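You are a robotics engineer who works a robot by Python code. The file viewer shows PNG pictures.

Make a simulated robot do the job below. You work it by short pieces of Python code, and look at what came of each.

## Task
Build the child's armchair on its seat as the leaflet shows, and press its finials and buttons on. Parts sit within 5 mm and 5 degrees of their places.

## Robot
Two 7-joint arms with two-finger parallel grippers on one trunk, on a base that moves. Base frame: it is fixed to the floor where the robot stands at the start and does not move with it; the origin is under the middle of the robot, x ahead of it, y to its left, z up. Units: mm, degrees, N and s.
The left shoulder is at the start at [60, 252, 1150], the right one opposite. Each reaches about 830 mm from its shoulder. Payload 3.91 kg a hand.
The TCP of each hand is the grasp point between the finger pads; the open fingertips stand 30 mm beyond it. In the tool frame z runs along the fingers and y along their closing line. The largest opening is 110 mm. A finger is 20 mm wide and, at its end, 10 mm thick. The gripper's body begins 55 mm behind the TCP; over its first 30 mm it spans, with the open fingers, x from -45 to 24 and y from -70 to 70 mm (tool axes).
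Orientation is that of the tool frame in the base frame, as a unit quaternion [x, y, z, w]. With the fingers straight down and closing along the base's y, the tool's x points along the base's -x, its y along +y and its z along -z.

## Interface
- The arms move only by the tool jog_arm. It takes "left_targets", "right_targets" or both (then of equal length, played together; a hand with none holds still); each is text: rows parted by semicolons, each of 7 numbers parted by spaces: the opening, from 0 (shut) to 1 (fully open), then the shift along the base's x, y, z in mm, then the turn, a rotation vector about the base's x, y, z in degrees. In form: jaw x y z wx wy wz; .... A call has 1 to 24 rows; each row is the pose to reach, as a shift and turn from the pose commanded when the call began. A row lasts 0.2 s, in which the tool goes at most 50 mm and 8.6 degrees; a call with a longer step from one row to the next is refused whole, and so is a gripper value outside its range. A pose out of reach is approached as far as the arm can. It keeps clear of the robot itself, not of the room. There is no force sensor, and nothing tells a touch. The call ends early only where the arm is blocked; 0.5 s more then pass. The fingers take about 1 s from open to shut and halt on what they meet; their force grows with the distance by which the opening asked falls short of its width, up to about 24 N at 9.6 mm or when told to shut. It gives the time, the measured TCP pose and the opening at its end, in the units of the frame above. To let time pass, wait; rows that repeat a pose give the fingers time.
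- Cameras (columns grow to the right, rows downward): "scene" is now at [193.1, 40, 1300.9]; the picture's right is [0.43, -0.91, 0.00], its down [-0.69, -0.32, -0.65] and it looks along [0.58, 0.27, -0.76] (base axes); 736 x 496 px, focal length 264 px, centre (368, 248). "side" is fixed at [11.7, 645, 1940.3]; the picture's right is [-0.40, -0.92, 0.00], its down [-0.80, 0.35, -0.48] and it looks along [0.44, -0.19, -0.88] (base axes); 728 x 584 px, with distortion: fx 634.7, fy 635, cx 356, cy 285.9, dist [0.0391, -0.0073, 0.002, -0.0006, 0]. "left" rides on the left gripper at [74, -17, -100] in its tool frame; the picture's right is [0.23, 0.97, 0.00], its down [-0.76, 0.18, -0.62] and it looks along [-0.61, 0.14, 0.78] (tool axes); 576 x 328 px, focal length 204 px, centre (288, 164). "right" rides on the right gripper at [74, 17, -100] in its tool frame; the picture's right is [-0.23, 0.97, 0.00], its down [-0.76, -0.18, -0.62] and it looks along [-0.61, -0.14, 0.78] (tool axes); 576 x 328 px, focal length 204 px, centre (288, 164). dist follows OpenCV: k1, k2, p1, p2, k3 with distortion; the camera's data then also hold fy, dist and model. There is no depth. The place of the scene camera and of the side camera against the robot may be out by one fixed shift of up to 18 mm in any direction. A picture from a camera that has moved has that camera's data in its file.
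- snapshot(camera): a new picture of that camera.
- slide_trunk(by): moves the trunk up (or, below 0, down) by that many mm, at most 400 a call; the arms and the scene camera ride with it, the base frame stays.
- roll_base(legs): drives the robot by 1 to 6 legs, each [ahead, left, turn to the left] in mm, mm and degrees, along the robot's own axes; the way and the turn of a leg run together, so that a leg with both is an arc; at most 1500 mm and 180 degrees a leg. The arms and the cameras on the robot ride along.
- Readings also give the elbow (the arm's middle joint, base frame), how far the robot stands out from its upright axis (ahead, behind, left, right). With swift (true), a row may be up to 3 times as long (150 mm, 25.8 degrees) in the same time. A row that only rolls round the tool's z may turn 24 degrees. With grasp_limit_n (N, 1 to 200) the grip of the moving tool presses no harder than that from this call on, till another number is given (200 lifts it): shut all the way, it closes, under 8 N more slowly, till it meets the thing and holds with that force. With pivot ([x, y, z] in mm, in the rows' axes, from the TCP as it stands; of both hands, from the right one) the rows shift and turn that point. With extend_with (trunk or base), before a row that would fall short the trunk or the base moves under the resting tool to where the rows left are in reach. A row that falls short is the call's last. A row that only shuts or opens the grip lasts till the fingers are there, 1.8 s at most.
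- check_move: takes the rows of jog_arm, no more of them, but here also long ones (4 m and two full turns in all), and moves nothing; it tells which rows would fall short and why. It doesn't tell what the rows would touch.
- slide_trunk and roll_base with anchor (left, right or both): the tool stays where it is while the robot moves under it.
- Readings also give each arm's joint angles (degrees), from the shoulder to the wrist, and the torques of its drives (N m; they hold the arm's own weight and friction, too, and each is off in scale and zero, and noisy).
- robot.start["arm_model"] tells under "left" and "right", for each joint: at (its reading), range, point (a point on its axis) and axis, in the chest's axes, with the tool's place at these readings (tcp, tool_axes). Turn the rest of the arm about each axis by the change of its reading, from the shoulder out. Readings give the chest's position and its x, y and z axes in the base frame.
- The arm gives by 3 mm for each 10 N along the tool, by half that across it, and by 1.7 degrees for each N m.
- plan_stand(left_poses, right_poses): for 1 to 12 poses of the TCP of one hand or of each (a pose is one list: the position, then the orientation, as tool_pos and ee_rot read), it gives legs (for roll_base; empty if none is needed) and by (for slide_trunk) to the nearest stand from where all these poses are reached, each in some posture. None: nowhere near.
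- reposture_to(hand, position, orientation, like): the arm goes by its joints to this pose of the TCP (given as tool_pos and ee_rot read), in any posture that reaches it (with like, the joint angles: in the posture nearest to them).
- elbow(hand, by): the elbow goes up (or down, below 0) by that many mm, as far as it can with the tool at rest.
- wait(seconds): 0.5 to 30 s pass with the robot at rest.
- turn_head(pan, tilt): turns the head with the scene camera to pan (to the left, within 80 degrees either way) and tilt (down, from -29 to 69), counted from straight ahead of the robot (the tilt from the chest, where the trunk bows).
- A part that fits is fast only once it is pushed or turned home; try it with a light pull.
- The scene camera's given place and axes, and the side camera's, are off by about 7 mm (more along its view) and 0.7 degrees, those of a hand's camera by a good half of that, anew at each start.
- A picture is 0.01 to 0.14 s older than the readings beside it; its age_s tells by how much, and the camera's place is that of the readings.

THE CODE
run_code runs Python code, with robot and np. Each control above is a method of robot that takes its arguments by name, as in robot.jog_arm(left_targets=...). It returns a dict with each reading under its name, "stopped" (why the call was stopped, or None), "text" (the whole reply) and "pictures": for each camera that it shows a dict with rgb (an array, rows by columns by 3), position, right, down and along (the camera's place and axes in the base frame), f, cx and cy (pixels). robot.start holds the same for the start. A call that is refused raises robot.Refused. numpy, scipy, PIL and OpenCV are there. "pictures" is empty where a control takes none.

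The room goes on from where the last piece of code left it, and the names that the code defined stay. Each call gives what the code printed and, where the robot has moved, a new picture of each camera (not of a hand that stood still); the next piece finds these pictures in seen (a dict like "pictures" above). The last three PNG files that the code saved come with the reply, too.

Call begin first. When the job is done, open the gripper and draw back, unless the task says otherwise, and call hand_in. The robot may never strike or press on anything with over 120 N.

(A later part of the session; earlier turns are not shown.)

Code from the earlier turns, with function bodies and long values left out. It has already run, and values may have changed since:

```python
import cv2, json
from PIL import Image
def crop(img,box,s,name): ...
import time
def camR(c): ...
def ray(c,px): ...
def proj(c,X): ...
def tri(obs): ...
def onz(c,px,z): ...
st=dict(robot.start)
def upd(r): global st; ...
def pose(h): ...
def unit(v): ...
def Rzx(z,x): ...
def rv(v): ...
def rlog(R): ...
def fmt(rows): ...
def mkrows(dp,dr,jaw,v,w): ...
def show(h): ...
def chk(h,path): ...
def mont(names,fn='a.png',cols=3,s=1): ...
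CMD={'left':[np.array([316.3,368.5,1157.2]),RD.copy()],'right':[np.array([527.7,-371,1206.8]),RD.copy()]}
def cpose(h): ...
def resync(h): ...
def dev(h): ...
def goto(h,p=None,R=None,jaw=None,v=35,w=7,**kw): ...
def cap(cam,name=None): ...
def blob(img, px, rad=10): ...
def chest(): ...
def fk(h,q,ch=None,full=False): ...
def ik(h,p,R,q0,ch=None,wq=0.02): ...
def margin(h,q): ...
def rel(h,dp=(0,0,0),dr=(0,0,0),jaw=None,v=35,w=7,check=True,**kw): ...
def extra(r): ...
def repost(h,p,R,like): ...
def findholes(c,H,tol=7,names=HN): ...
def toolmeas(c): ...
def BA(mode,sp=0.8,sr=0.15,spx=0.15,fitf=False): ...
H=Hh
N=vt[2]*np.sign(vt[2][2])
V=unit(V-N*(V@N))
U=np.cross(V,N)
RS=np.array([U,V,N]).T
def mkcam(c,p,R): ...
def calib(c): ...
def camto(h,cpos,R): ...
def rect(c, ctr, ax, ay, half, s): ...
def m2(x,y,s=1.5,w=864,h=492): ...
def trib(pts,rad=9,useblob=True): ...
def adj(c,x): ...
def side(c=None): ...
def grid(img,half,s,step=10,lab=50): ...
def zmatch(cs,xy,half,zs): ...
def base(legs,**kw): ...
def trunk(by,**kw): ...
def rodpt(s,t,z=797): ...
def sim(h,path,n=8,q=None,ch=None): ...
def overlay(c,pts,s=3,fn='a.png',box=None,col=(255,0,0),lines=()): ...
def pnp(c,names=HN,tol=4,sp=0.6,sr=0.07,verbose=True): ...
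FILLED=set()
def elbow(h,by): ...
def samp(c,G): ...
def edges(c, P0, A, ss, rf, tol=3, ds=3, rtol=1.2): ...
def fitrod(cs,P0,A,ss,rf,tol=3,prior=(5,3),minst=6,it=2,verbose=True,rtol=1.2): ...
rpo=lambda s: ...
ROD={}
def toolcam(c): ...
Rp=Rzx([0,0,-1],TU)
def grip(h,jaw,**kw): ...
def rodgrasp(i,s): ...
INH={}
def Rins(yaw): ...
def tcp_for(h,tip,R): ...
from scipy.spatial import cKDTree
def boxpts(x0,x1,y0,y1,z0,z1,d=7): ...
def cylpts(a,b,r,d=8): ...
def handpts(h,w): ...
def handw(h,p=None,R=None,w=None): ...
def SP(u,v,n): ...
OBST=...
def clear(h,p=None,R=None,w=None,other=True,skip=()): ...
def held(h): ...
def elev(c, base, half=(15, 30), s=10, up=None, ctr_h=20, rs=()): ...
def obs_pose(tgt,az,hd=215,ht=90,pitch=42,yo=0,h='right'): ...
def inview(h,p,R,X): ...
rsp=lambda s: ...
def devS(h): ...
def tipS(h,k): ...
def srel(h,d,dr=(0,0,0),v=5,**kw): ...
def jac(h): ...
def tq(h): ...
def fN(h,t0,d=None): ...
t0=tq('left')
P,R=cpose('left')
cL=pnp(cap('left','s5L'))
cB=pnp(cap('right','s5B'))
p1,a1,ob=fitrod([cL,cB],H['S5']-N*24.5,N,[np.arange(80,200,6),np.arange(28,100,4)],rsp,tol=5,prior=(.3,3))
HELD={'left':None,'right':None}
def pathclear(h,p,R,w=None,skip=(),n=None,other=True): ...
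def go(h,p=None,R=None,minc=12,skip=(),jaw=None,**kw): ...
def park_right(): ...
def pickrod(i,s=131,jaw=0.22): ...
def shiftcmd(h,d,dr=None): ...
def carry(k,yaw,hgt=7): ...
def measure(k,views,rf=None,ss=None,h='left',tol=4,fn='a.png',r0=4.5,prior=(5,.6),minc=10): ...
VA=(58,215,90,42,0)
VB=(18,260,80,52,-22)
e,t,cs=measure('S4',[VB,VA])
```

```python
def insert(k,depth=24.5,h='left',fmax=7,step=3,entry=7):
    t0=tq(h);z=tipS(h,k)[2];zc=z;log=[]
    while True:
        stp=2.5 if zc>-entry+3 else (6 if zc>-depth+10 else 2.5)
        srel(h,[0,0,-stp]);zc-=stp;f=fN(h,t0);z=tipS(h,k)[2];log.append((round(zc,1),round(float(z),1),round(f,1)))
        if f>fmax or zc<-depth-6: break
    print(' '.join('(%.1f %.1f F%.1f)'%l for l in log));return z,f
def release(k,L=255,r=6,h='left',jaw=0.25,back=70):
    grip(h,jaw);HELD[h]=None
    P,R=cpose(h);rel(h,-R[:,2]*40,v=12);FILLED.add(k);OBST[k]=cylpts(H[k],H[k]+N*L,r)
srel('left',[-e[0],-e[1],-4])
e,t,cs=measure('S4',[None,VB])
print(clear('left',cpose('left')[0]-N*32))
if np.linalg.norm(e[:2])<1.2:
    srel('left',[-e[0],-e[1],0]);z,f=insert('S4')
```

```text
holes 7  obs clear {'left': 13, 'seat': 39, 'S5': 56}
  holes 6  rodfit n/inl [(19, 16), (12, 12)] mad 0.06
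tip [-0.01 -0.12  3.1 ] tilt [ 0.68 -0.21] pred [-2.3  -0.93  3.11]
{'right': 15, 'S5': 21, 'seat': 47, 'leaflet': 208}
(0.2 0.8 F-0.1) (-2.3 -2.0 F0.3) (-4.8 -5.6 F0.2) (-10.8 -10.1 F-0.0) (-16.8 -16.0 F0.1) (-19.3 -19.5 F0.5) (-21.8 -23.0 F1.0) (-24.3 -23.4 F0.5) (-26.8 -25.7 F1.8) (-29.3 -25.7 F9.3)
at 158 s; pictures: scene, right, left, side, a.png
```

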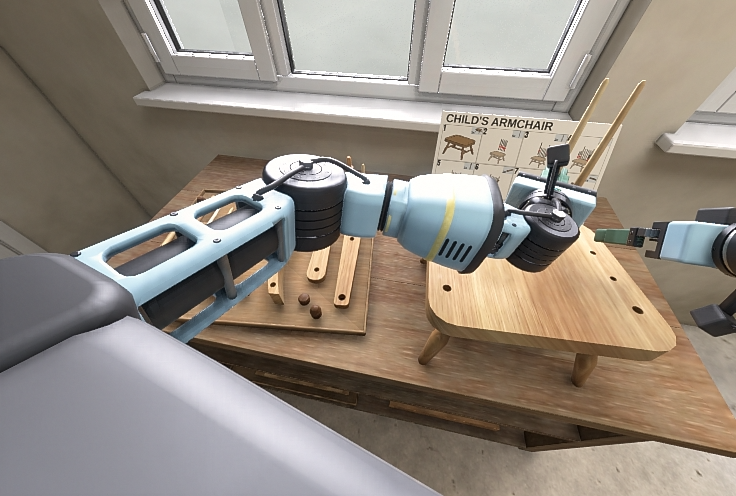

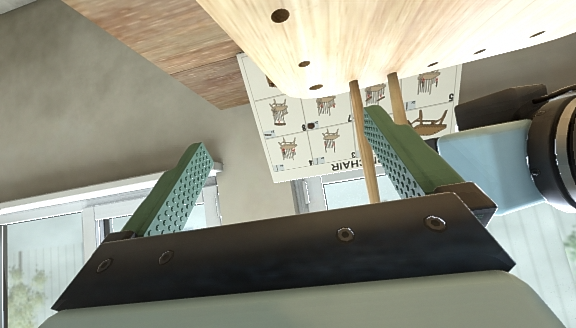

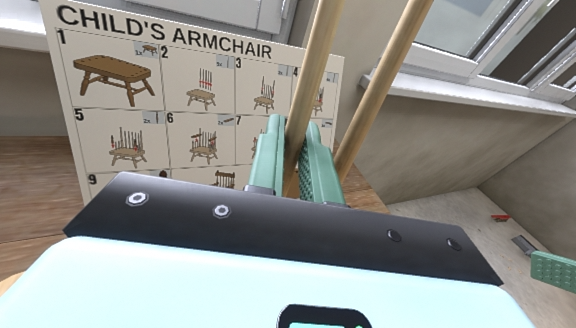

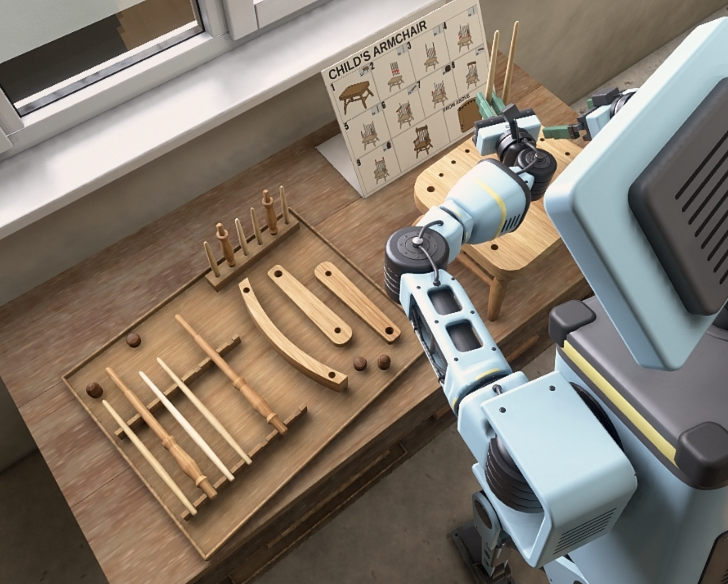

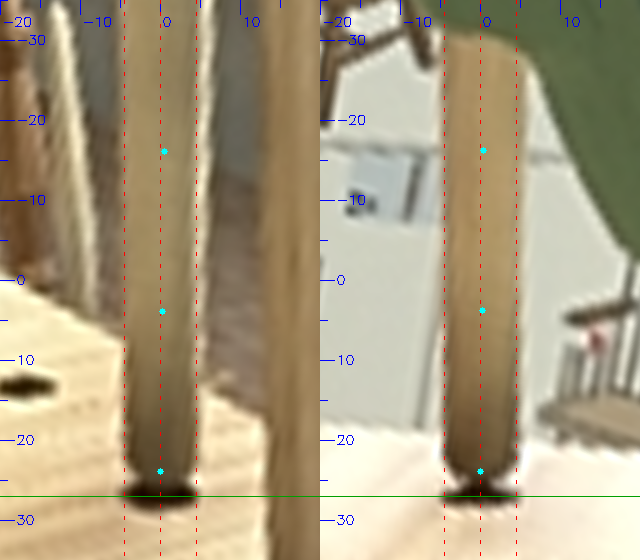

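```python
def park_right(k='S5'): return go('right',*obs_pose(H[k],35,340,130,48,-15),minc=8)
def leave(k,L=255,r=6,jaw=0.25):
    park_right()
    srel('left',[0,0,2.5]);release(k,L,r,jaw=jaw)
    P,R=cpose('left');print(go('left',P-R[:,2]*50+N*30,minc=5))
    print(go('left',[600,330,1130],Rins(-15)),go('left',[620,560,1115],Rins(0)))
leave('S4')
base([[0,60,0]])
pickrod(3)
```

```text
width 27.7 None []
{'S4': 39, 'S5': 51, 'seat': 65}
{'S4': 68, 'seat': 84, 'S5': 86} {}
None [] [49.1, 198.9, -0.2] [84.7, 198.9, 1184.9] [651.0, 280.0, 640.0, 612.0]
left p [457.8 756.1 928. ] z [ 0.   -0.01 -1.  ] x [ 0.94  0.35 -0.  ] w 24.1 q [100.3, 86.5, -87.0, 96.1, 88.6, -80.8, -149.8] el [154.2, 778.8, 1168.0]
edge offs [0.4 0.4 0.4 0.5 0.4 0.4 0.4 0.4 0.4]
(array([ 2.02, -3.98,  0.86]), array([ 0.2 ,  0.15, -0.26]))
width 11.9 None []
(array([-127.8 ,   -0.64,    6.63]), array([ 1.  , -0.01,  0.  ]))
width 11.8
at 177 s; pictures: scene, right, left, side
```

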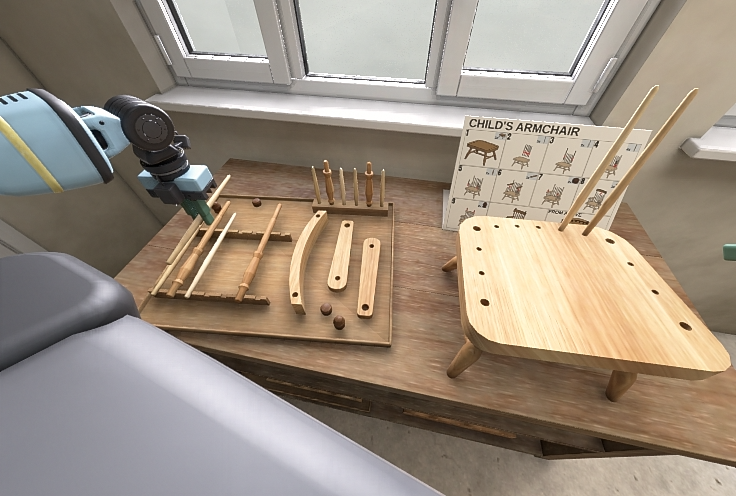

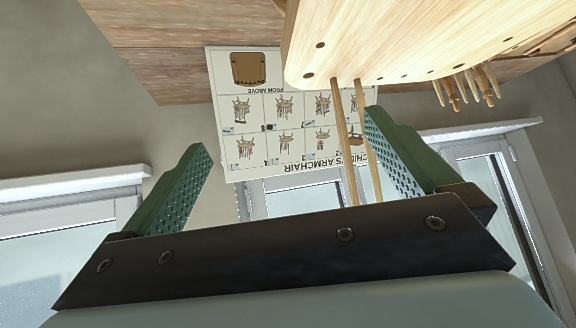

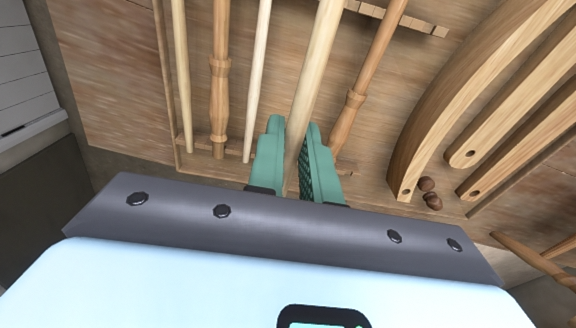

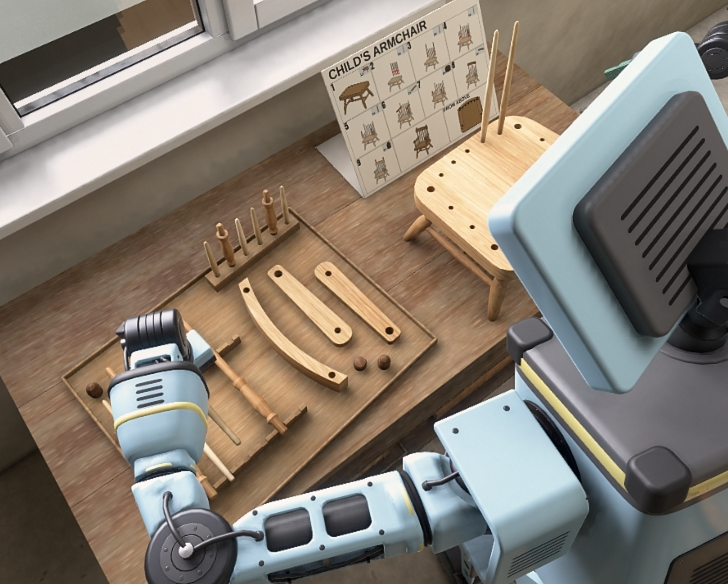

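```python
assert 10<st['left_width']<13
VA=(58,225,85,42,-5);VB=(18,270,80,52,-25)
carry('S3',-25)
e,t,cs=measure('S3',[VB,VA],fn='b.png')
srel('left',[-e[0],-e[1],4-e[2]])
e,t,cs=measure('S3',[None,VB],minc=8)
```

```text
{'S4': 16, 'seat': 30, 'S5': 57}
devs [[0.5, -2.6, 1.6], [-1.2, -2.8, 1.7], [0.0, -1.5, 2.9]]
{'seat': 7, 'S4': 16, 'S5': 57}
left p [ 721.6  101.6 1072.2] z [ 0.98 -0.14 -0.1 ] x [0.1  0.03 0.99] w 11.8 q [101.6, 0.1, -90.6, 75.3, -6.0, -67.2, -85.8] el [429.9, 419.4, 1112.7]
  obs clear {'left': 29, 'seat': 49, 'S5': 92}
  holes 6  obs clear {'left': 23, 'seat': 33, 'S5': 33}
  holes 5  rodfit n/inl [(13, 11), (16, 10)] mad 0.10
tip [ 2.33 -2.62  7.66] tilt [0.41 0.68] pred [0.22 0.19 7.65]
  holes 4  obs clear {'left': 22, 'seat': 34, 'S5': 43}
  holes 4  rodfit n/inl [(19, 11), (12, 11)] mad 0.20
tip [2.   1.34 3.76] tilt [-0.05  0.26] pred [-1.25  4.06  3.75]
at 192 s; pictures: scene, right, left, side, b.png, a.png
```

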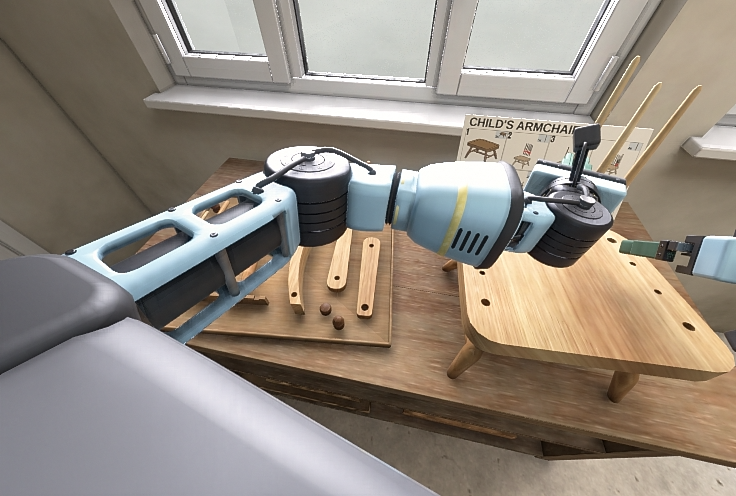

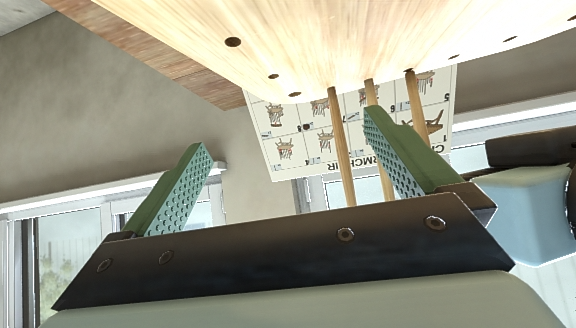

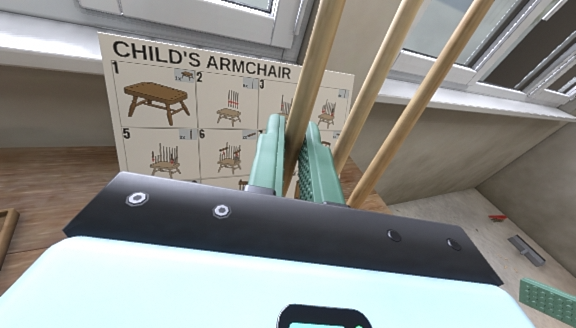

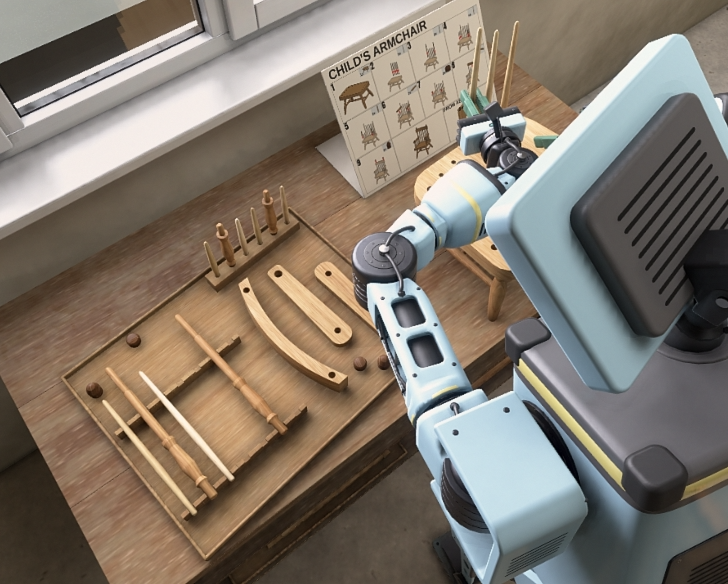

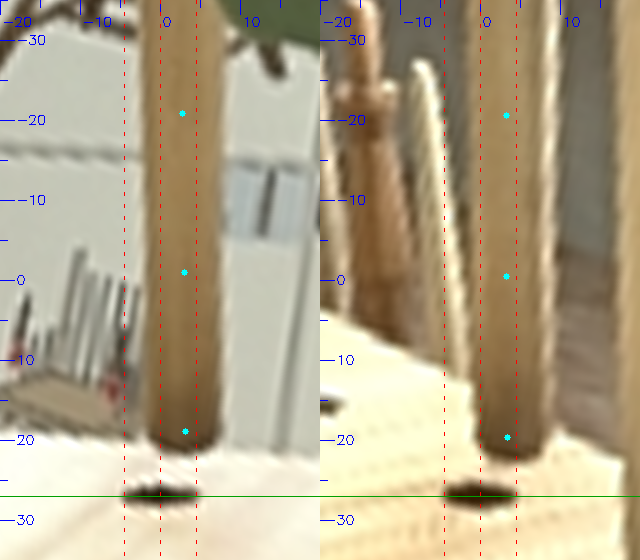

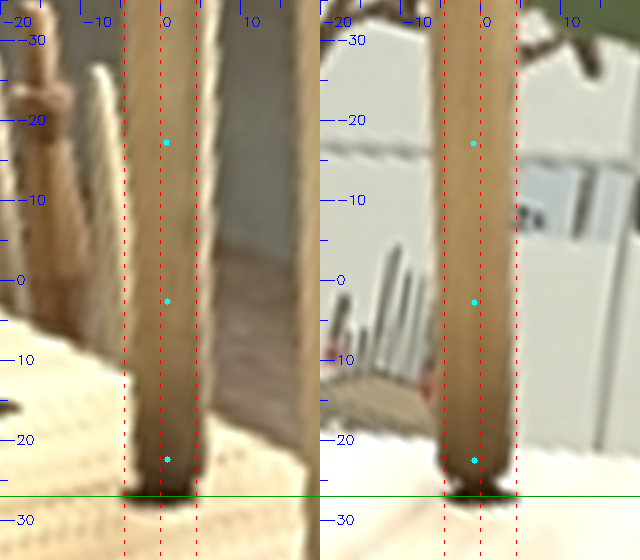

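```python
def lat(c,k,h='left',rf=None,ss=np.arange(4,50,3),tol=4.5,base=None):
    base=H[k] if base is None else base
    z=(held(h)[0]-base)@N
    e=edges(c,base+N*z,N,ss,rf or rsp,tol=tol,ds=1.5)
    L=unit(np.cross(base-c['position'],N));v=np.array([(a[1]-base)@L for a in e if a[5]>6])
    return float(np.median(v)),L@RS,len(v),float(np.median(np.abs(v-np.median(v))))
def imshift(a,b,box):
    x0,y0,x1,y1=box;A=cv2.cvtColor(a['rgb'][y0:y1,x0:x1],cv2.COLOR_RGB2GRAY).astype(np.float32);B=cv2.cvtColor(b['rgb'][y0:y1,x0:x1],cv2.COLOR_RGB2GRAY).astype(np.float32)
    w=np.eye(2,3,dtype=np.float32);cv2.findTransformECC(A,B,w,cv2.MOTION_TRANSLATION,(3,50,1e-5),None,3);return w[:,2]
l0=cap('left')
for v in(None,VA,VB,VA,VB):
    if v: go('right',*obs_pose(H['S3'],*v),minc=8)
    c=pnp(cap('right'),verbose=False);l1=cap('left')
    print(v,lat(c,'S3'),devS('left')[0],'leaflet',imshift(l0,l1,(120,50,250,160)),'rods',imshift(l0,l1,(345,60,430,150)),st['chest position'])
```

```text
None (-0.8000000000000173, array([ 0.31, -0.95,  0.  ]), 13, 0.0999999999999206) [1.02 1.77 0.4 ] leaflet [ 0. -0.] rods [0.   0.01] [84.6, 198.2, 1183.2]
(58, 225, 85, 42, -5) (0.7000000000000162, array([ 0.85, -0.53,  0.  ]), 14, 0.2999999999999604) [1.09 1.55 0.11] leaflet [-0.22 -0.52] rods [ 0.54 -0.15] [85.1, 197.6, 1183.4]
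(18, 270, 80, 52, -25) (-0.699999999999982, array([ 0.31, -0.95, -0.  ]), 14, 0.0500000000000026) [ 1.    1.57 -0.  ] leaflet [-0.28 -0.5 ] rods [-0.12 -0.32] [84.2, 196.1, 1186.8]
(58, 225, 85, 42, -5) (0.39999999999997915, array([ 0.84, -0.54, -0.  ]), 14, 0.2999999999999588) [1.1  1.55 0.01] leaflet [-0.33 -0.52] rods [-0.08 -0.3 ] [83.8, 196.7, 1185.4]
(18, 270, 80, 52, -25) (-0.59999999999997, array([ 0.3 , -0.95, -0.  ]), 15, 0.10000000000002318) [0.96 1.48 0.09] leaflet [-0.28 -0.5 ] rods [-0.07 -0.25] [85.8, 198.6, 1184.0]
at 201 s; pictures: scene, right, side
```

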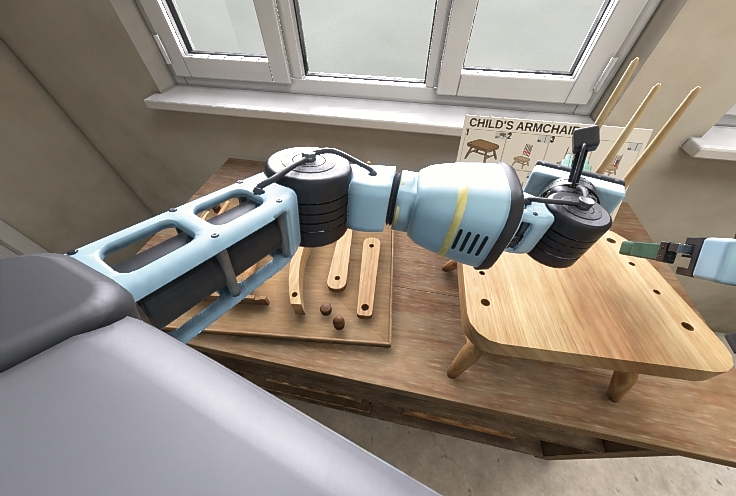

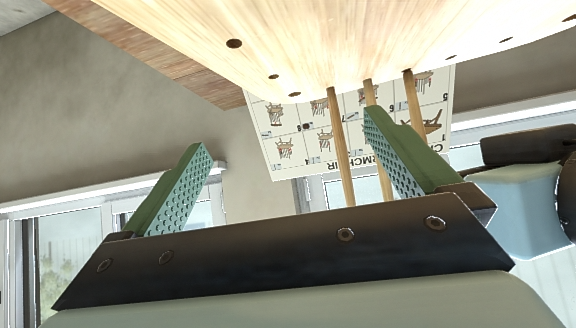

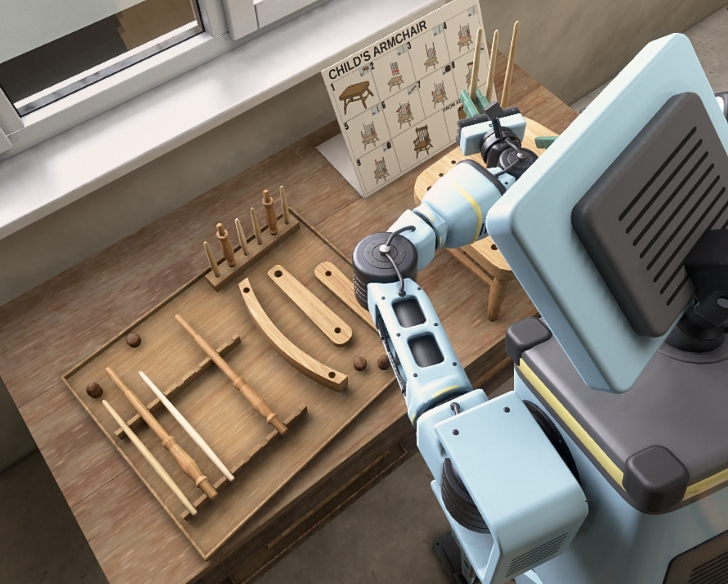

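```python
def align(k,views,cur=None,n=4,good=0.8,h='left',zt=4,**kw):
    # views: two viewpoints; the observer stands at views[cur] (or elsewhere if None)
    for it in range(n):
        if cur is None: vs=list(views);cur=1
        else: vs=[None,views[1-cur]];cur=1-cur
        e,t,cs=measure(k,vs,h=h,minc=8,**kw)
        if np.linalg.norm(e[:2])<good and e[2]<zt+2.5: return e,t,cur
        srel(h,[-e[0],-e[1],min(0,zt-e[2])])
    return e,t,cur
srel('left',[-1.3,-1.1,0])
e,t,cur=align('S3',[VB,VA],0)
if cur==1: go('right',*obs_pose(H['S3'],*VB),minc=8)
if np.linalg.norm(e[:2])<0.8: z,f=insert('S3')
```

```text
holes 4  obs clear {'left': 21, 'seat': 33, 'S5': 33}
  holes 4  rodfit n/inl [(13, 11), (18, 12)] mad 0.14
tip [1.38 0.78 2.78] tilt [0.75 0.73] pred [-2.82  2.32  2.81]
  holes 4  obs clear {'left': 20, 'seat': 34, 'S5': 43}
  holes 5  rodfit n/inl [(20, 12), (12, 11)] mad 0.22
tip [-1.13 -0.8   4.17] tilt [0.61 0.44] pred [-4.21  1.04  4.18]
  holes 5  obs clear {'left': 21, 'seat': 33, 'S5': 33}
  holes 4  rodfit n/inl [(12, 10), (20, 11)] mad 0.11
tip [ 0.12 -0.33  4.21] tilt [0.43 0.5 ] pred [-3.74  1.21  4.23]
(1.5 2.0 F0.3) (-1.0 -1.9 F0.6) (-3.5 -3.8 F0.4) (-6.0 -7.5 F0.1) (-12.0 -14.8 F-0.0) (-18.0 -19.0 F-0.1) (-20.5 -20.7 F0.1) (-23.0 -22.8 F0.9) (-25.5 -24.0 F5.7) (-28.0 -24.1 F12.0)
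at 217 s; pictures: scene, right, left, side, a.png
```

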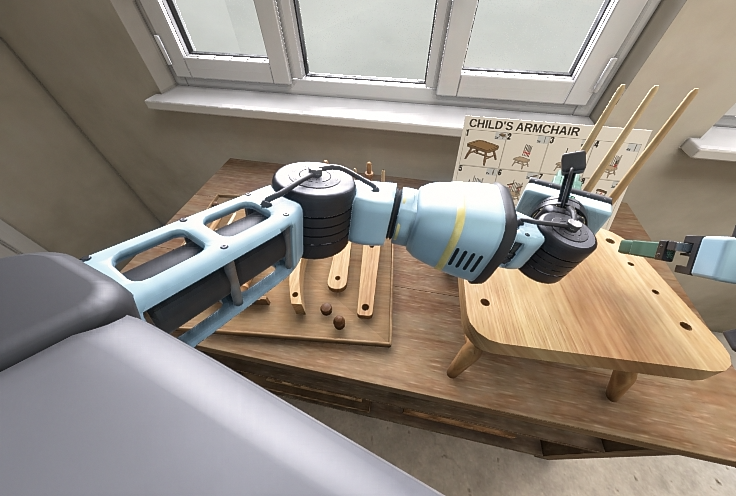

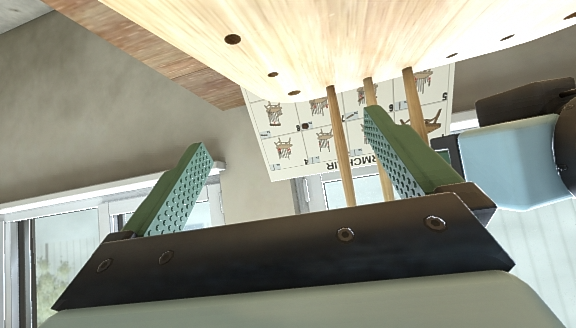

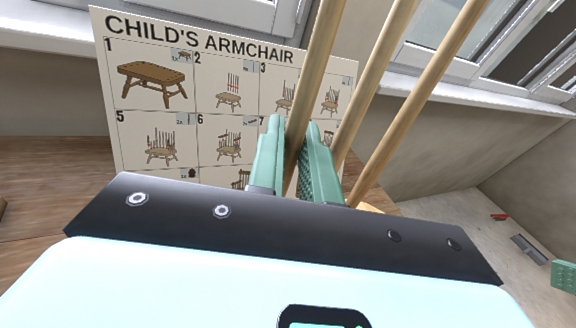

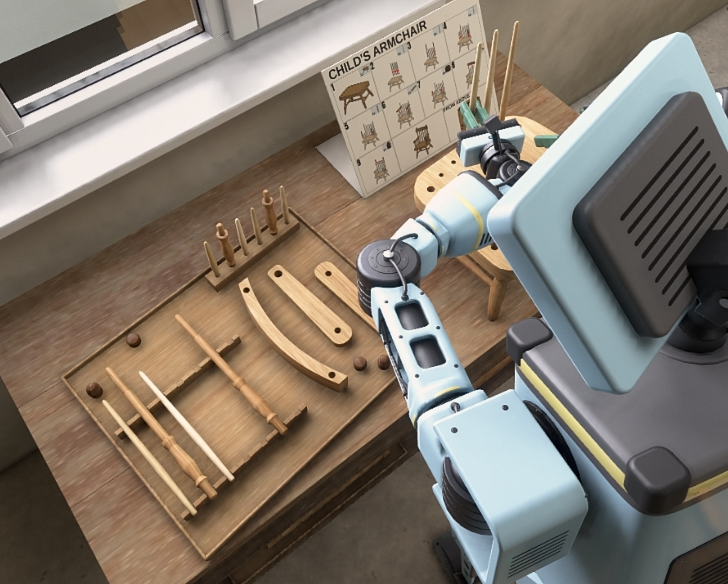

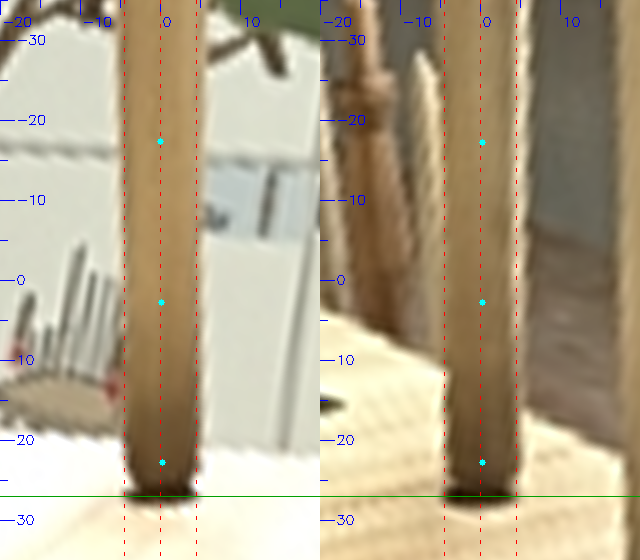

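```python
leave('S3')
base([[0,40,0]])
pickrod(4)
assert 10<st['left_width']<13
carry('S2',-25,8)
VA=(52,235,85,42,-8);VB=(14,275,80,52,-27)
e,t,cur=align('S2',[VB,VA],None,zt=5)
```

```text
width 27.7 None []
{'S3': 41, 'S4': 56, 'seat': 66}
{'S3': 70, 'seat': 86, 'S4': 91} {}
None [] [51.6, 235.1, -0.1] [83.6, 237.5, 1185.5] [649.0, 280.0, 620.0, 617.0]
left p [443.  797.5 930.1] z [ 0. -0. -1.] x [ 0.94  0.35 -0.  ] w 23.8 q [97.3, 88.9, -84.3, 98.7, 88.5, -80.7, -149.5] el [139.0, 819.2, 1172.4]
edge offs [0.1 0.1 0.2 0.2 0.2 0.2 0.2 0.2 0.3]
(array([-0.67,  0.97,  1.31]), array([-0.09, -0.13, -0.26]))
width 11.9 None []
(array([-126.88,   -0.42,    6.75]), array([1., 0., 0.]))
width 11.9
{'S3': 14, 'seat': 30, 'S4': 54}
devs [[-0.1, -0.6, 2.5], [-3.9, 1.5, 0.8], [-4.0, -2.0, 2.1]]
{'seat': 8, 'S3': 14, 'S4': 54}
left p [ 708.2  141.2 1073.5] z [ 0.99 -0.14 -0.1 ] x [0.1  0.03 0.99] w 11.9 q [100.5, 0.7, -89.7, 78.7, -6.6, -70.3, -87.3] el [427.6, 461.1, 1113.6]
  obs clear {'left': 31, 'seat': 49}
  holes 7  obs clear {'S5': 16, 'left': 24, 'seat': 33}
  holes 4  rodfit n/inl [(14, 12), (20, 18)] mad 0.10
tip [ 3.41 -2.16  9.03] tilt [-0.62 -0.01] pred [-0.96 -1.06  9.05]
  holes 4  obs clear {'S5': 16, 'left': 23, 'seat': 34}
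  holes 5  rodfit n/inl [(19, 14), (14, 12)] mad 0.07
tip [0.05 0.25 4.32] tilt [ 0.27 -0.03] pred [-1.87  0.5   4.32]
at 250 s; pictures: scene, right, left, side, a.png
```

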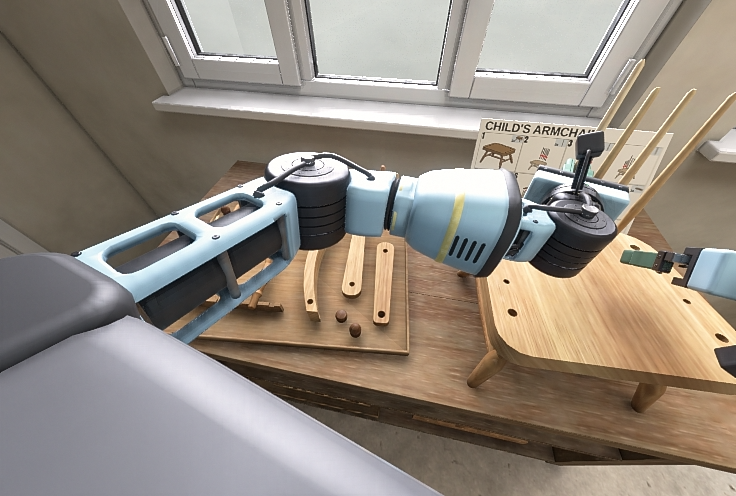

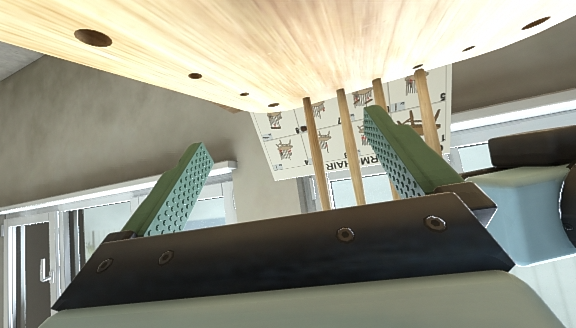

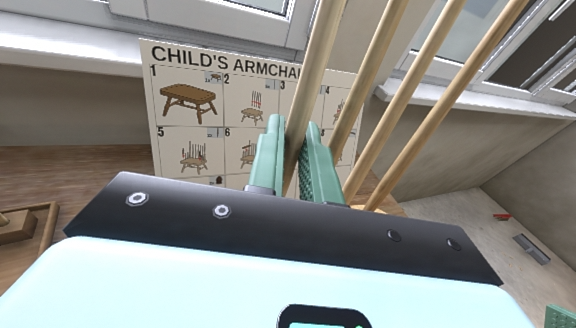

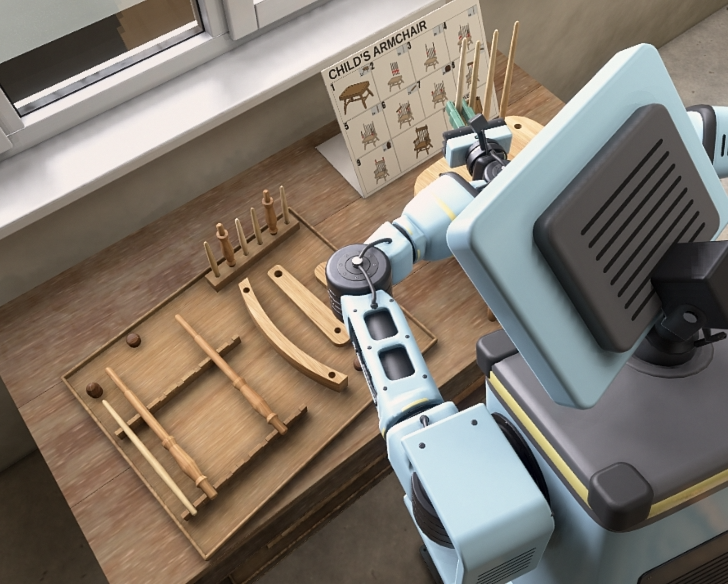

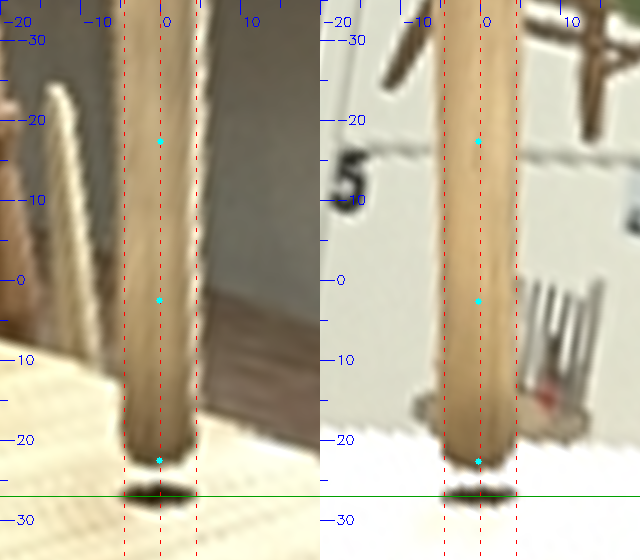

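```python
z,f=insert('S2')
assert z<-22.5
leave('S2')
base([[0,20,0]])
g=rodgrasp(6,131);chk('left',[(g+[0,0,130],Rp),(g+[0,0,6],Rp)]);sim('left',[(g+[0,0,130],Rp),(g+[0,0,6],Rp)],n=4)
pickrod(6)
```

```text
(1.8 2.4 F0.1) (-0.7 0.8 F0.4) (-3.2 -2.8 F0.3) (-5.7 -4.0 F0.6) (-11.7 -11.6 F0.6) (-17.7 -17.6 F0.3) (-20.2 -21.1 F0.5) (-22.7 -23.5 F0.5) (-25.2 -24.5 F2.6) (-27.7 -24.6 F9.6)
width 27.7 None []
{'S2': 41, 'S3': 61, 'seat': 66}
{'S2': 69, 'seat': 87, 'S3': 94} {}
None [] [46.5, 255.7, -0.1] [84.3, 256.6, 1186.9] [652.0, 280.0, 599.0, 620.0]
every row is in reach
[  98.   94.  -87.   94.   90.  -79. -159.] err 0.0 margin 13 elbow [ 114.  843. 1179.]
[  88.   86.  -97.   85.   91.  -59. -160.] err 0.0 margin 12 elbow [ 153.  838. 1154.]
left p [415.3 870.9 926.4] z [ 0. -0. -1.] x [ 0.94  0.35 -0.  ] w 23.9 q [92.0, 93.4, -81.6, 93.5, 90.5, -78.1, -159.1] el [114.7, 841.1, 1176.8]
edge offs [0.5 0.5 0.5 0.5 0.5 0.6 0.5 0.5 0.6]
(array([-0.69,  1.94, -1.07]), array([ 0.11,  0.02, -0.03]))
width 11.9 None []
(array([-127.26,    0.26,    3.97]), array([ 1., -0.,  0.]))
width 11.9
at 275 s; pictures: scene, right, left, side
```

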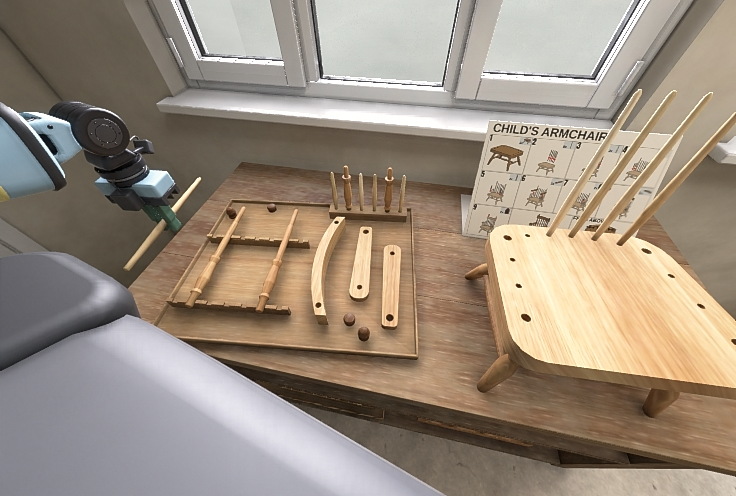

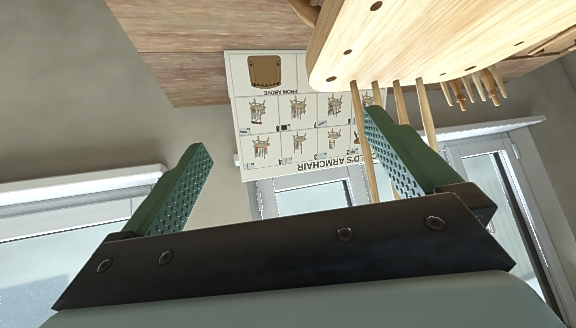

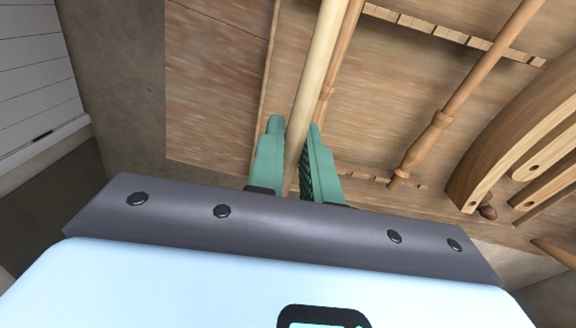

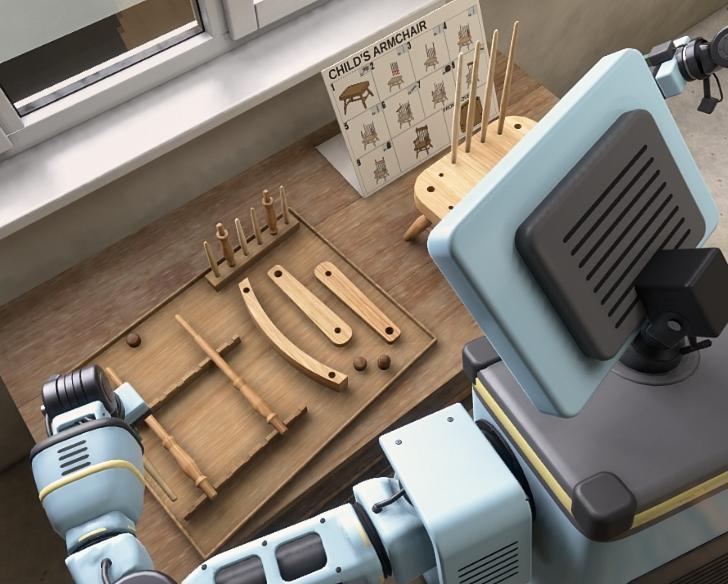

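```python
carry('S1',-18,8)
VA=(52,240,85,42,-10);VB=(16,275,80,52,-27)
for v in(VA,VB): print(clear('right',*obs_pose(H['S1'],*v)))
e,t,cur=align('S1',[VB,VA],None,zt=5)
```

```text
{'S2': 15, 'seat': 30, 'S3': 55}
devs [[2.3, -0.6, 1.0], [-2.1, 1.1, -2.1], [1.5, 1.3, 0.0]]
{'seat': 8, 'S2': 15, 'S3': 55}
left p [ 690.   178.4 1071.8] z [ 0.99 -0.01 -0.1 ] x [0.1  0.03 0.99] w 11.9 q [95.8, 0.4, -84.8, 82.1, -10.7, -80.1, -91.8] el [426.3, 484.6, 1086.0]
{'S5': 0, 'S4': 19, 'seat': 33, 'left': 33}
{'left': 29, 'seat': 49, 'S2': 115, 'S3': 118}
  obs clear {'left': 29, 'seat': 49, 'leftarm': 95}
  holes 6Traceback (most recent call last):
  File "code53", line 5, in <module>
    e,t,cur=align('S1',[VB,VA],None,zt=5)
            ~~~~~^^^^^^^^^^^^^^^^^^^^^^^^
  File "code50", line 7, in align
    e,t,cs=measure(k,vs,h=h,minc=8,**kw)
           ~~~~~~~^^^^^^^^^^^^^^^^^^^^^^
  File "code45", line 14, in measure
    if v is not None: print('  obs clear',go(o,*obs_pose(H[k],*v,h=o),minc=minc))
                                          ~~^^^^^^^^^^^^^^^^^^^^^^^^^^^^^^^^^^^^
  File "code44", line 21, in go
    if cl and min(cl.values())<minc: raise RuntimeError('clearance %s'%cl)
                                     ^^^^^^^^^^^^^^^^^^^^^^^^^^^^^^^^^^^^^
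RuntimeError: clearance {'S5': 0, 'S4': 19, 'left': 21}
at 284 s; pictures: scene, right, left, side
```

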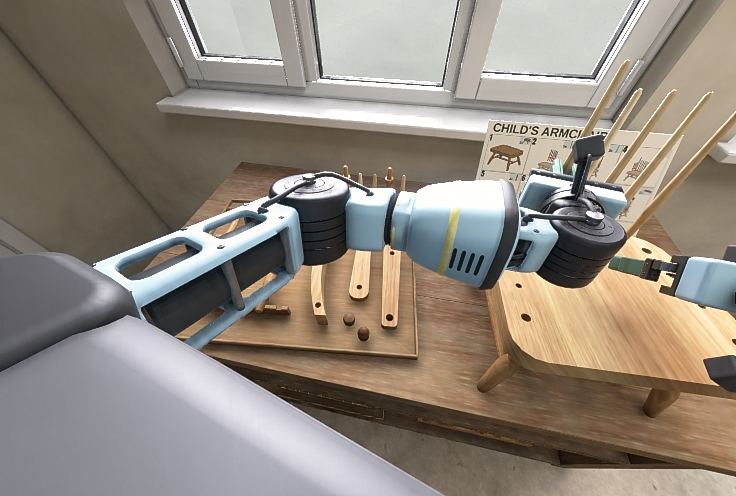

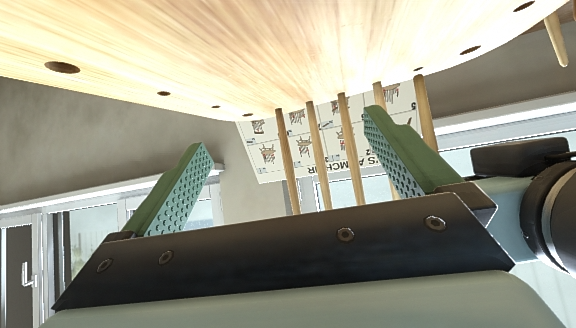

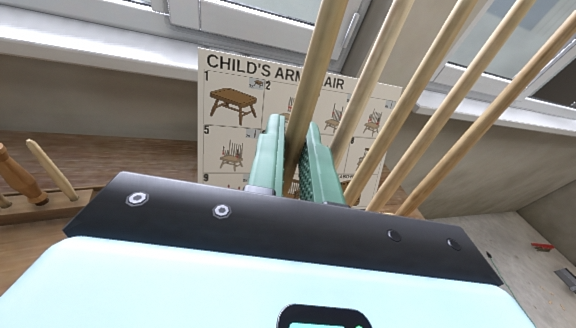

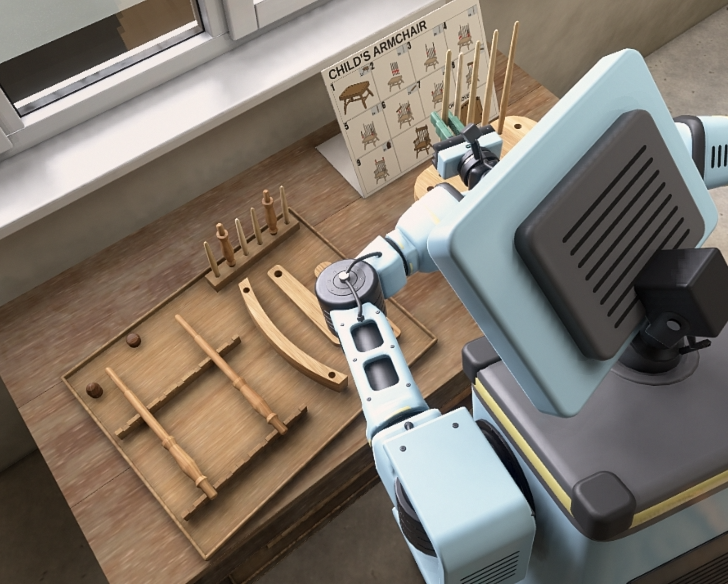

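```python
def visible(h,p,R,X,w):
    # is the point seen (in the frame, not behind own hand, rods or other hand)
    cc=mkcam({'cam':h},p,R);px=proj(cc,X)
    if not(8<px[0]<568 and 6<px[1]<200): return False
    o=cc['position'];d=X-o;Ln=np.linalg.norm(d);pts=o+d/Ln*np.arange(45,Ln-12,4)[:,None]
    own=handpts(h,w);own=own[own[:,0]<40]@R.T+p
    if cKDTree(own).query(pts)[0].min()<6: return False
    oh='left' if h=='right' else 'right'
    if cKDTree(handw(oh)).query(pts)[0].min()<8: return False
    for k,v in OBST.items():
        if k not in('seat','leaflet') and cKDTree(v).query(pts)[0].min()<7: return False
    return True
def findview(k,azs,h='right',w=110,hs=(3,25,45),minc=14,hds=(215,250,290),hts=(85,),pitches=(42,52),yos=(-25,-10,5,20),top=4):
    res=[];base=H[k] if isinstance(k,str) else k
    for az in azs:
        for hd in hds:
            for ht in hts:
                for pitch in pitches:
                    for yo in yos:
                        p,R=obs_pose(base,az,hd,ht,pitch,yo,h)
                        if not all(visible(h,p,R,base+N*z,w) for z in hs): continue
                        cl=min(clear(h,p,R,w).values())
                        if cl>=minc: res.append((hd-min(cl,30),(az,hd,ht,pitch,yo),cl))
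    res.sort();return [r[1:] for r in res[:top]]
t=time.time()
for az in(48,54): print(findview('S1',[az]))
print(time.time()-t)
```

```text
[((48, 215, 85, 42, 20), 15), ((48, 250, 85, 42, 20), 33), ((48, 250, 85, 52, -25), 25), ((48, 250, 85, 52, 20), 25)]
[((54, 250, 85, 42, 20), 29), ((54, 250, 85, 52, -25), 29), ((54, 250, 85, 52, 20), 27), ((54, 290, 85, 42, 20), 33)]
3.856419563293457
at 284 s; pictures: none, as the robot has not moved
```

```python
VA=(54,250,85,52,-25)
print(pathclear('right',*obs_pose(H['S1'],*VA)))
e,t,cur=align('S1',[VB,VA],0,zt=5)
print(clear('left',cpose('left')[0]-N*32))
if np.linalg.norm(e[:2])<0.8: z,f=insert('S1')
```

```text
{'S5': 23, 'left': 24, 'S3': 42}
  holes 5  obs clear {'S5': 23, 'left': 24, 'S3': 42}
  holes 4  rodfit n/inl [(17, 13), (11, 7)] mad 0.16
tip [ 0.75 -1.44  6.74] tilt [1.43 0.82] pred [ 0.08 -0.24  6.74]
  holes 4  obs clear {'S5': 23, 'left': 25, 'seat': 49}
  holes 4  rodfit n/inl [(16, 10), (16, 15)] mad 0.18
tip [-0.13  0.52  4.67] tilt [1.43 0.64] pred [-0.21  1.68  4.67]
{'S2': 16, 'right': 24, 'seat': 51, 'S3': 56}
(2.2 2.4 F-0.5) (-0.3 1.7 F1.4) (-2.8 1.7 F9.5)
at 290 s; pictures: scene, left, side, a.png
```

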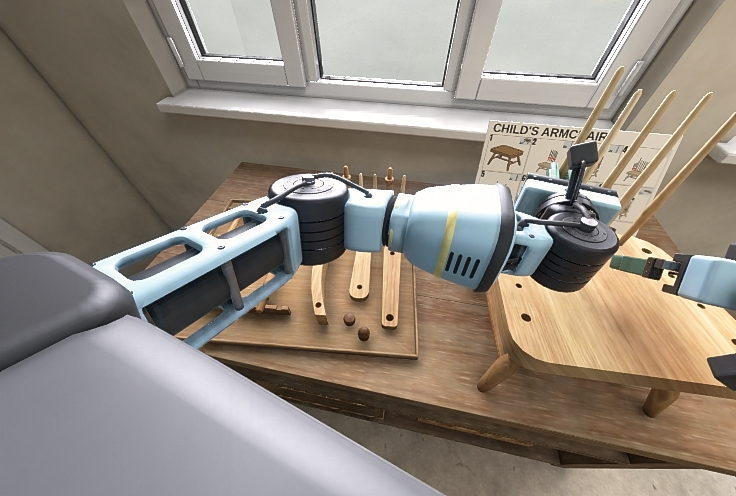

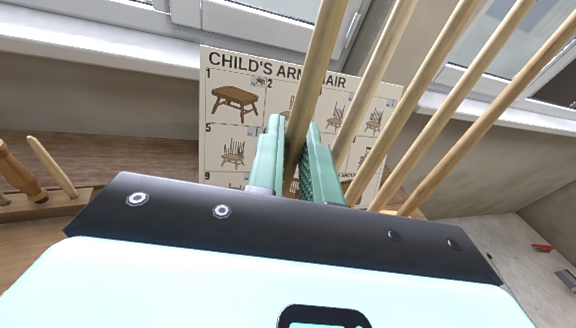

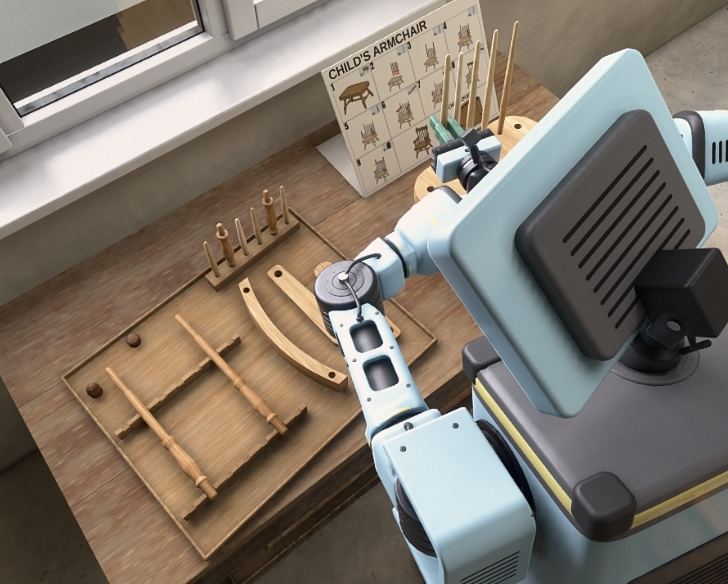

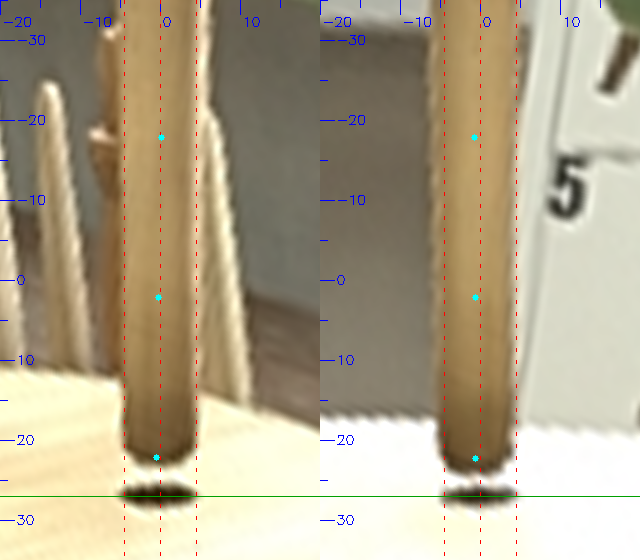

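```python
c0=pnp(cap('right'));im0=elev(c0,H['S1'],(20,35),8,ctr_h=27,rs=(4.5,))
srel('left',[0,0,6]);print(devS('left'),tipS('left','S1'))
e,t,cs=measure('S1',[None,VA],minc=8)
Image.fromarray(im0).save('b.png')
for cc in cs: print(lat(cc,'S1',ss=np.arange(3,20,2)));pnp({k:v for k,v in cc.items()})
```

```text
pnp ['BL', 'R1', 'FR'] shift [-0.    0.06  0.52 -0.06 -0.04 -0.06] maxres 0.18
(array([-0.38, -0.04, -0.18]), array([-0.08, -0.02,  0.06])) [-1.07  1.23  4.58]
  holes 3  obs clear {'S5': 23, 'left': 25, 'S3': 42}
  holes 3  rodfit n/inl [(17, 16), (14, 9)] mad 0.12
tip [1.89 1.74 3.46] tilt [0.77 0.28] pred [-0.35  1.36  3.47]
(-1.0999999999999974, array([ 0.28, -0.96,  0.  ]), 9, 0.09999999999999754)
pnp ['BL', 'R1', 'FR'] shift [-0.03  0.17  0.05 -0.02  0.01 -0.04] maxres 0.17
(0.30000000000000404, array([ 0.81, -0.59,  0.  ]), 9, 0.09999999999998341)
pnp ['L2', 'BL', 'BR'] shift [-0.03 -0.01  0.01  0.   -0.02 -0.  ] maxres 0.07
at 292 s; pictures: scene, right, side, a.png, b.png
```

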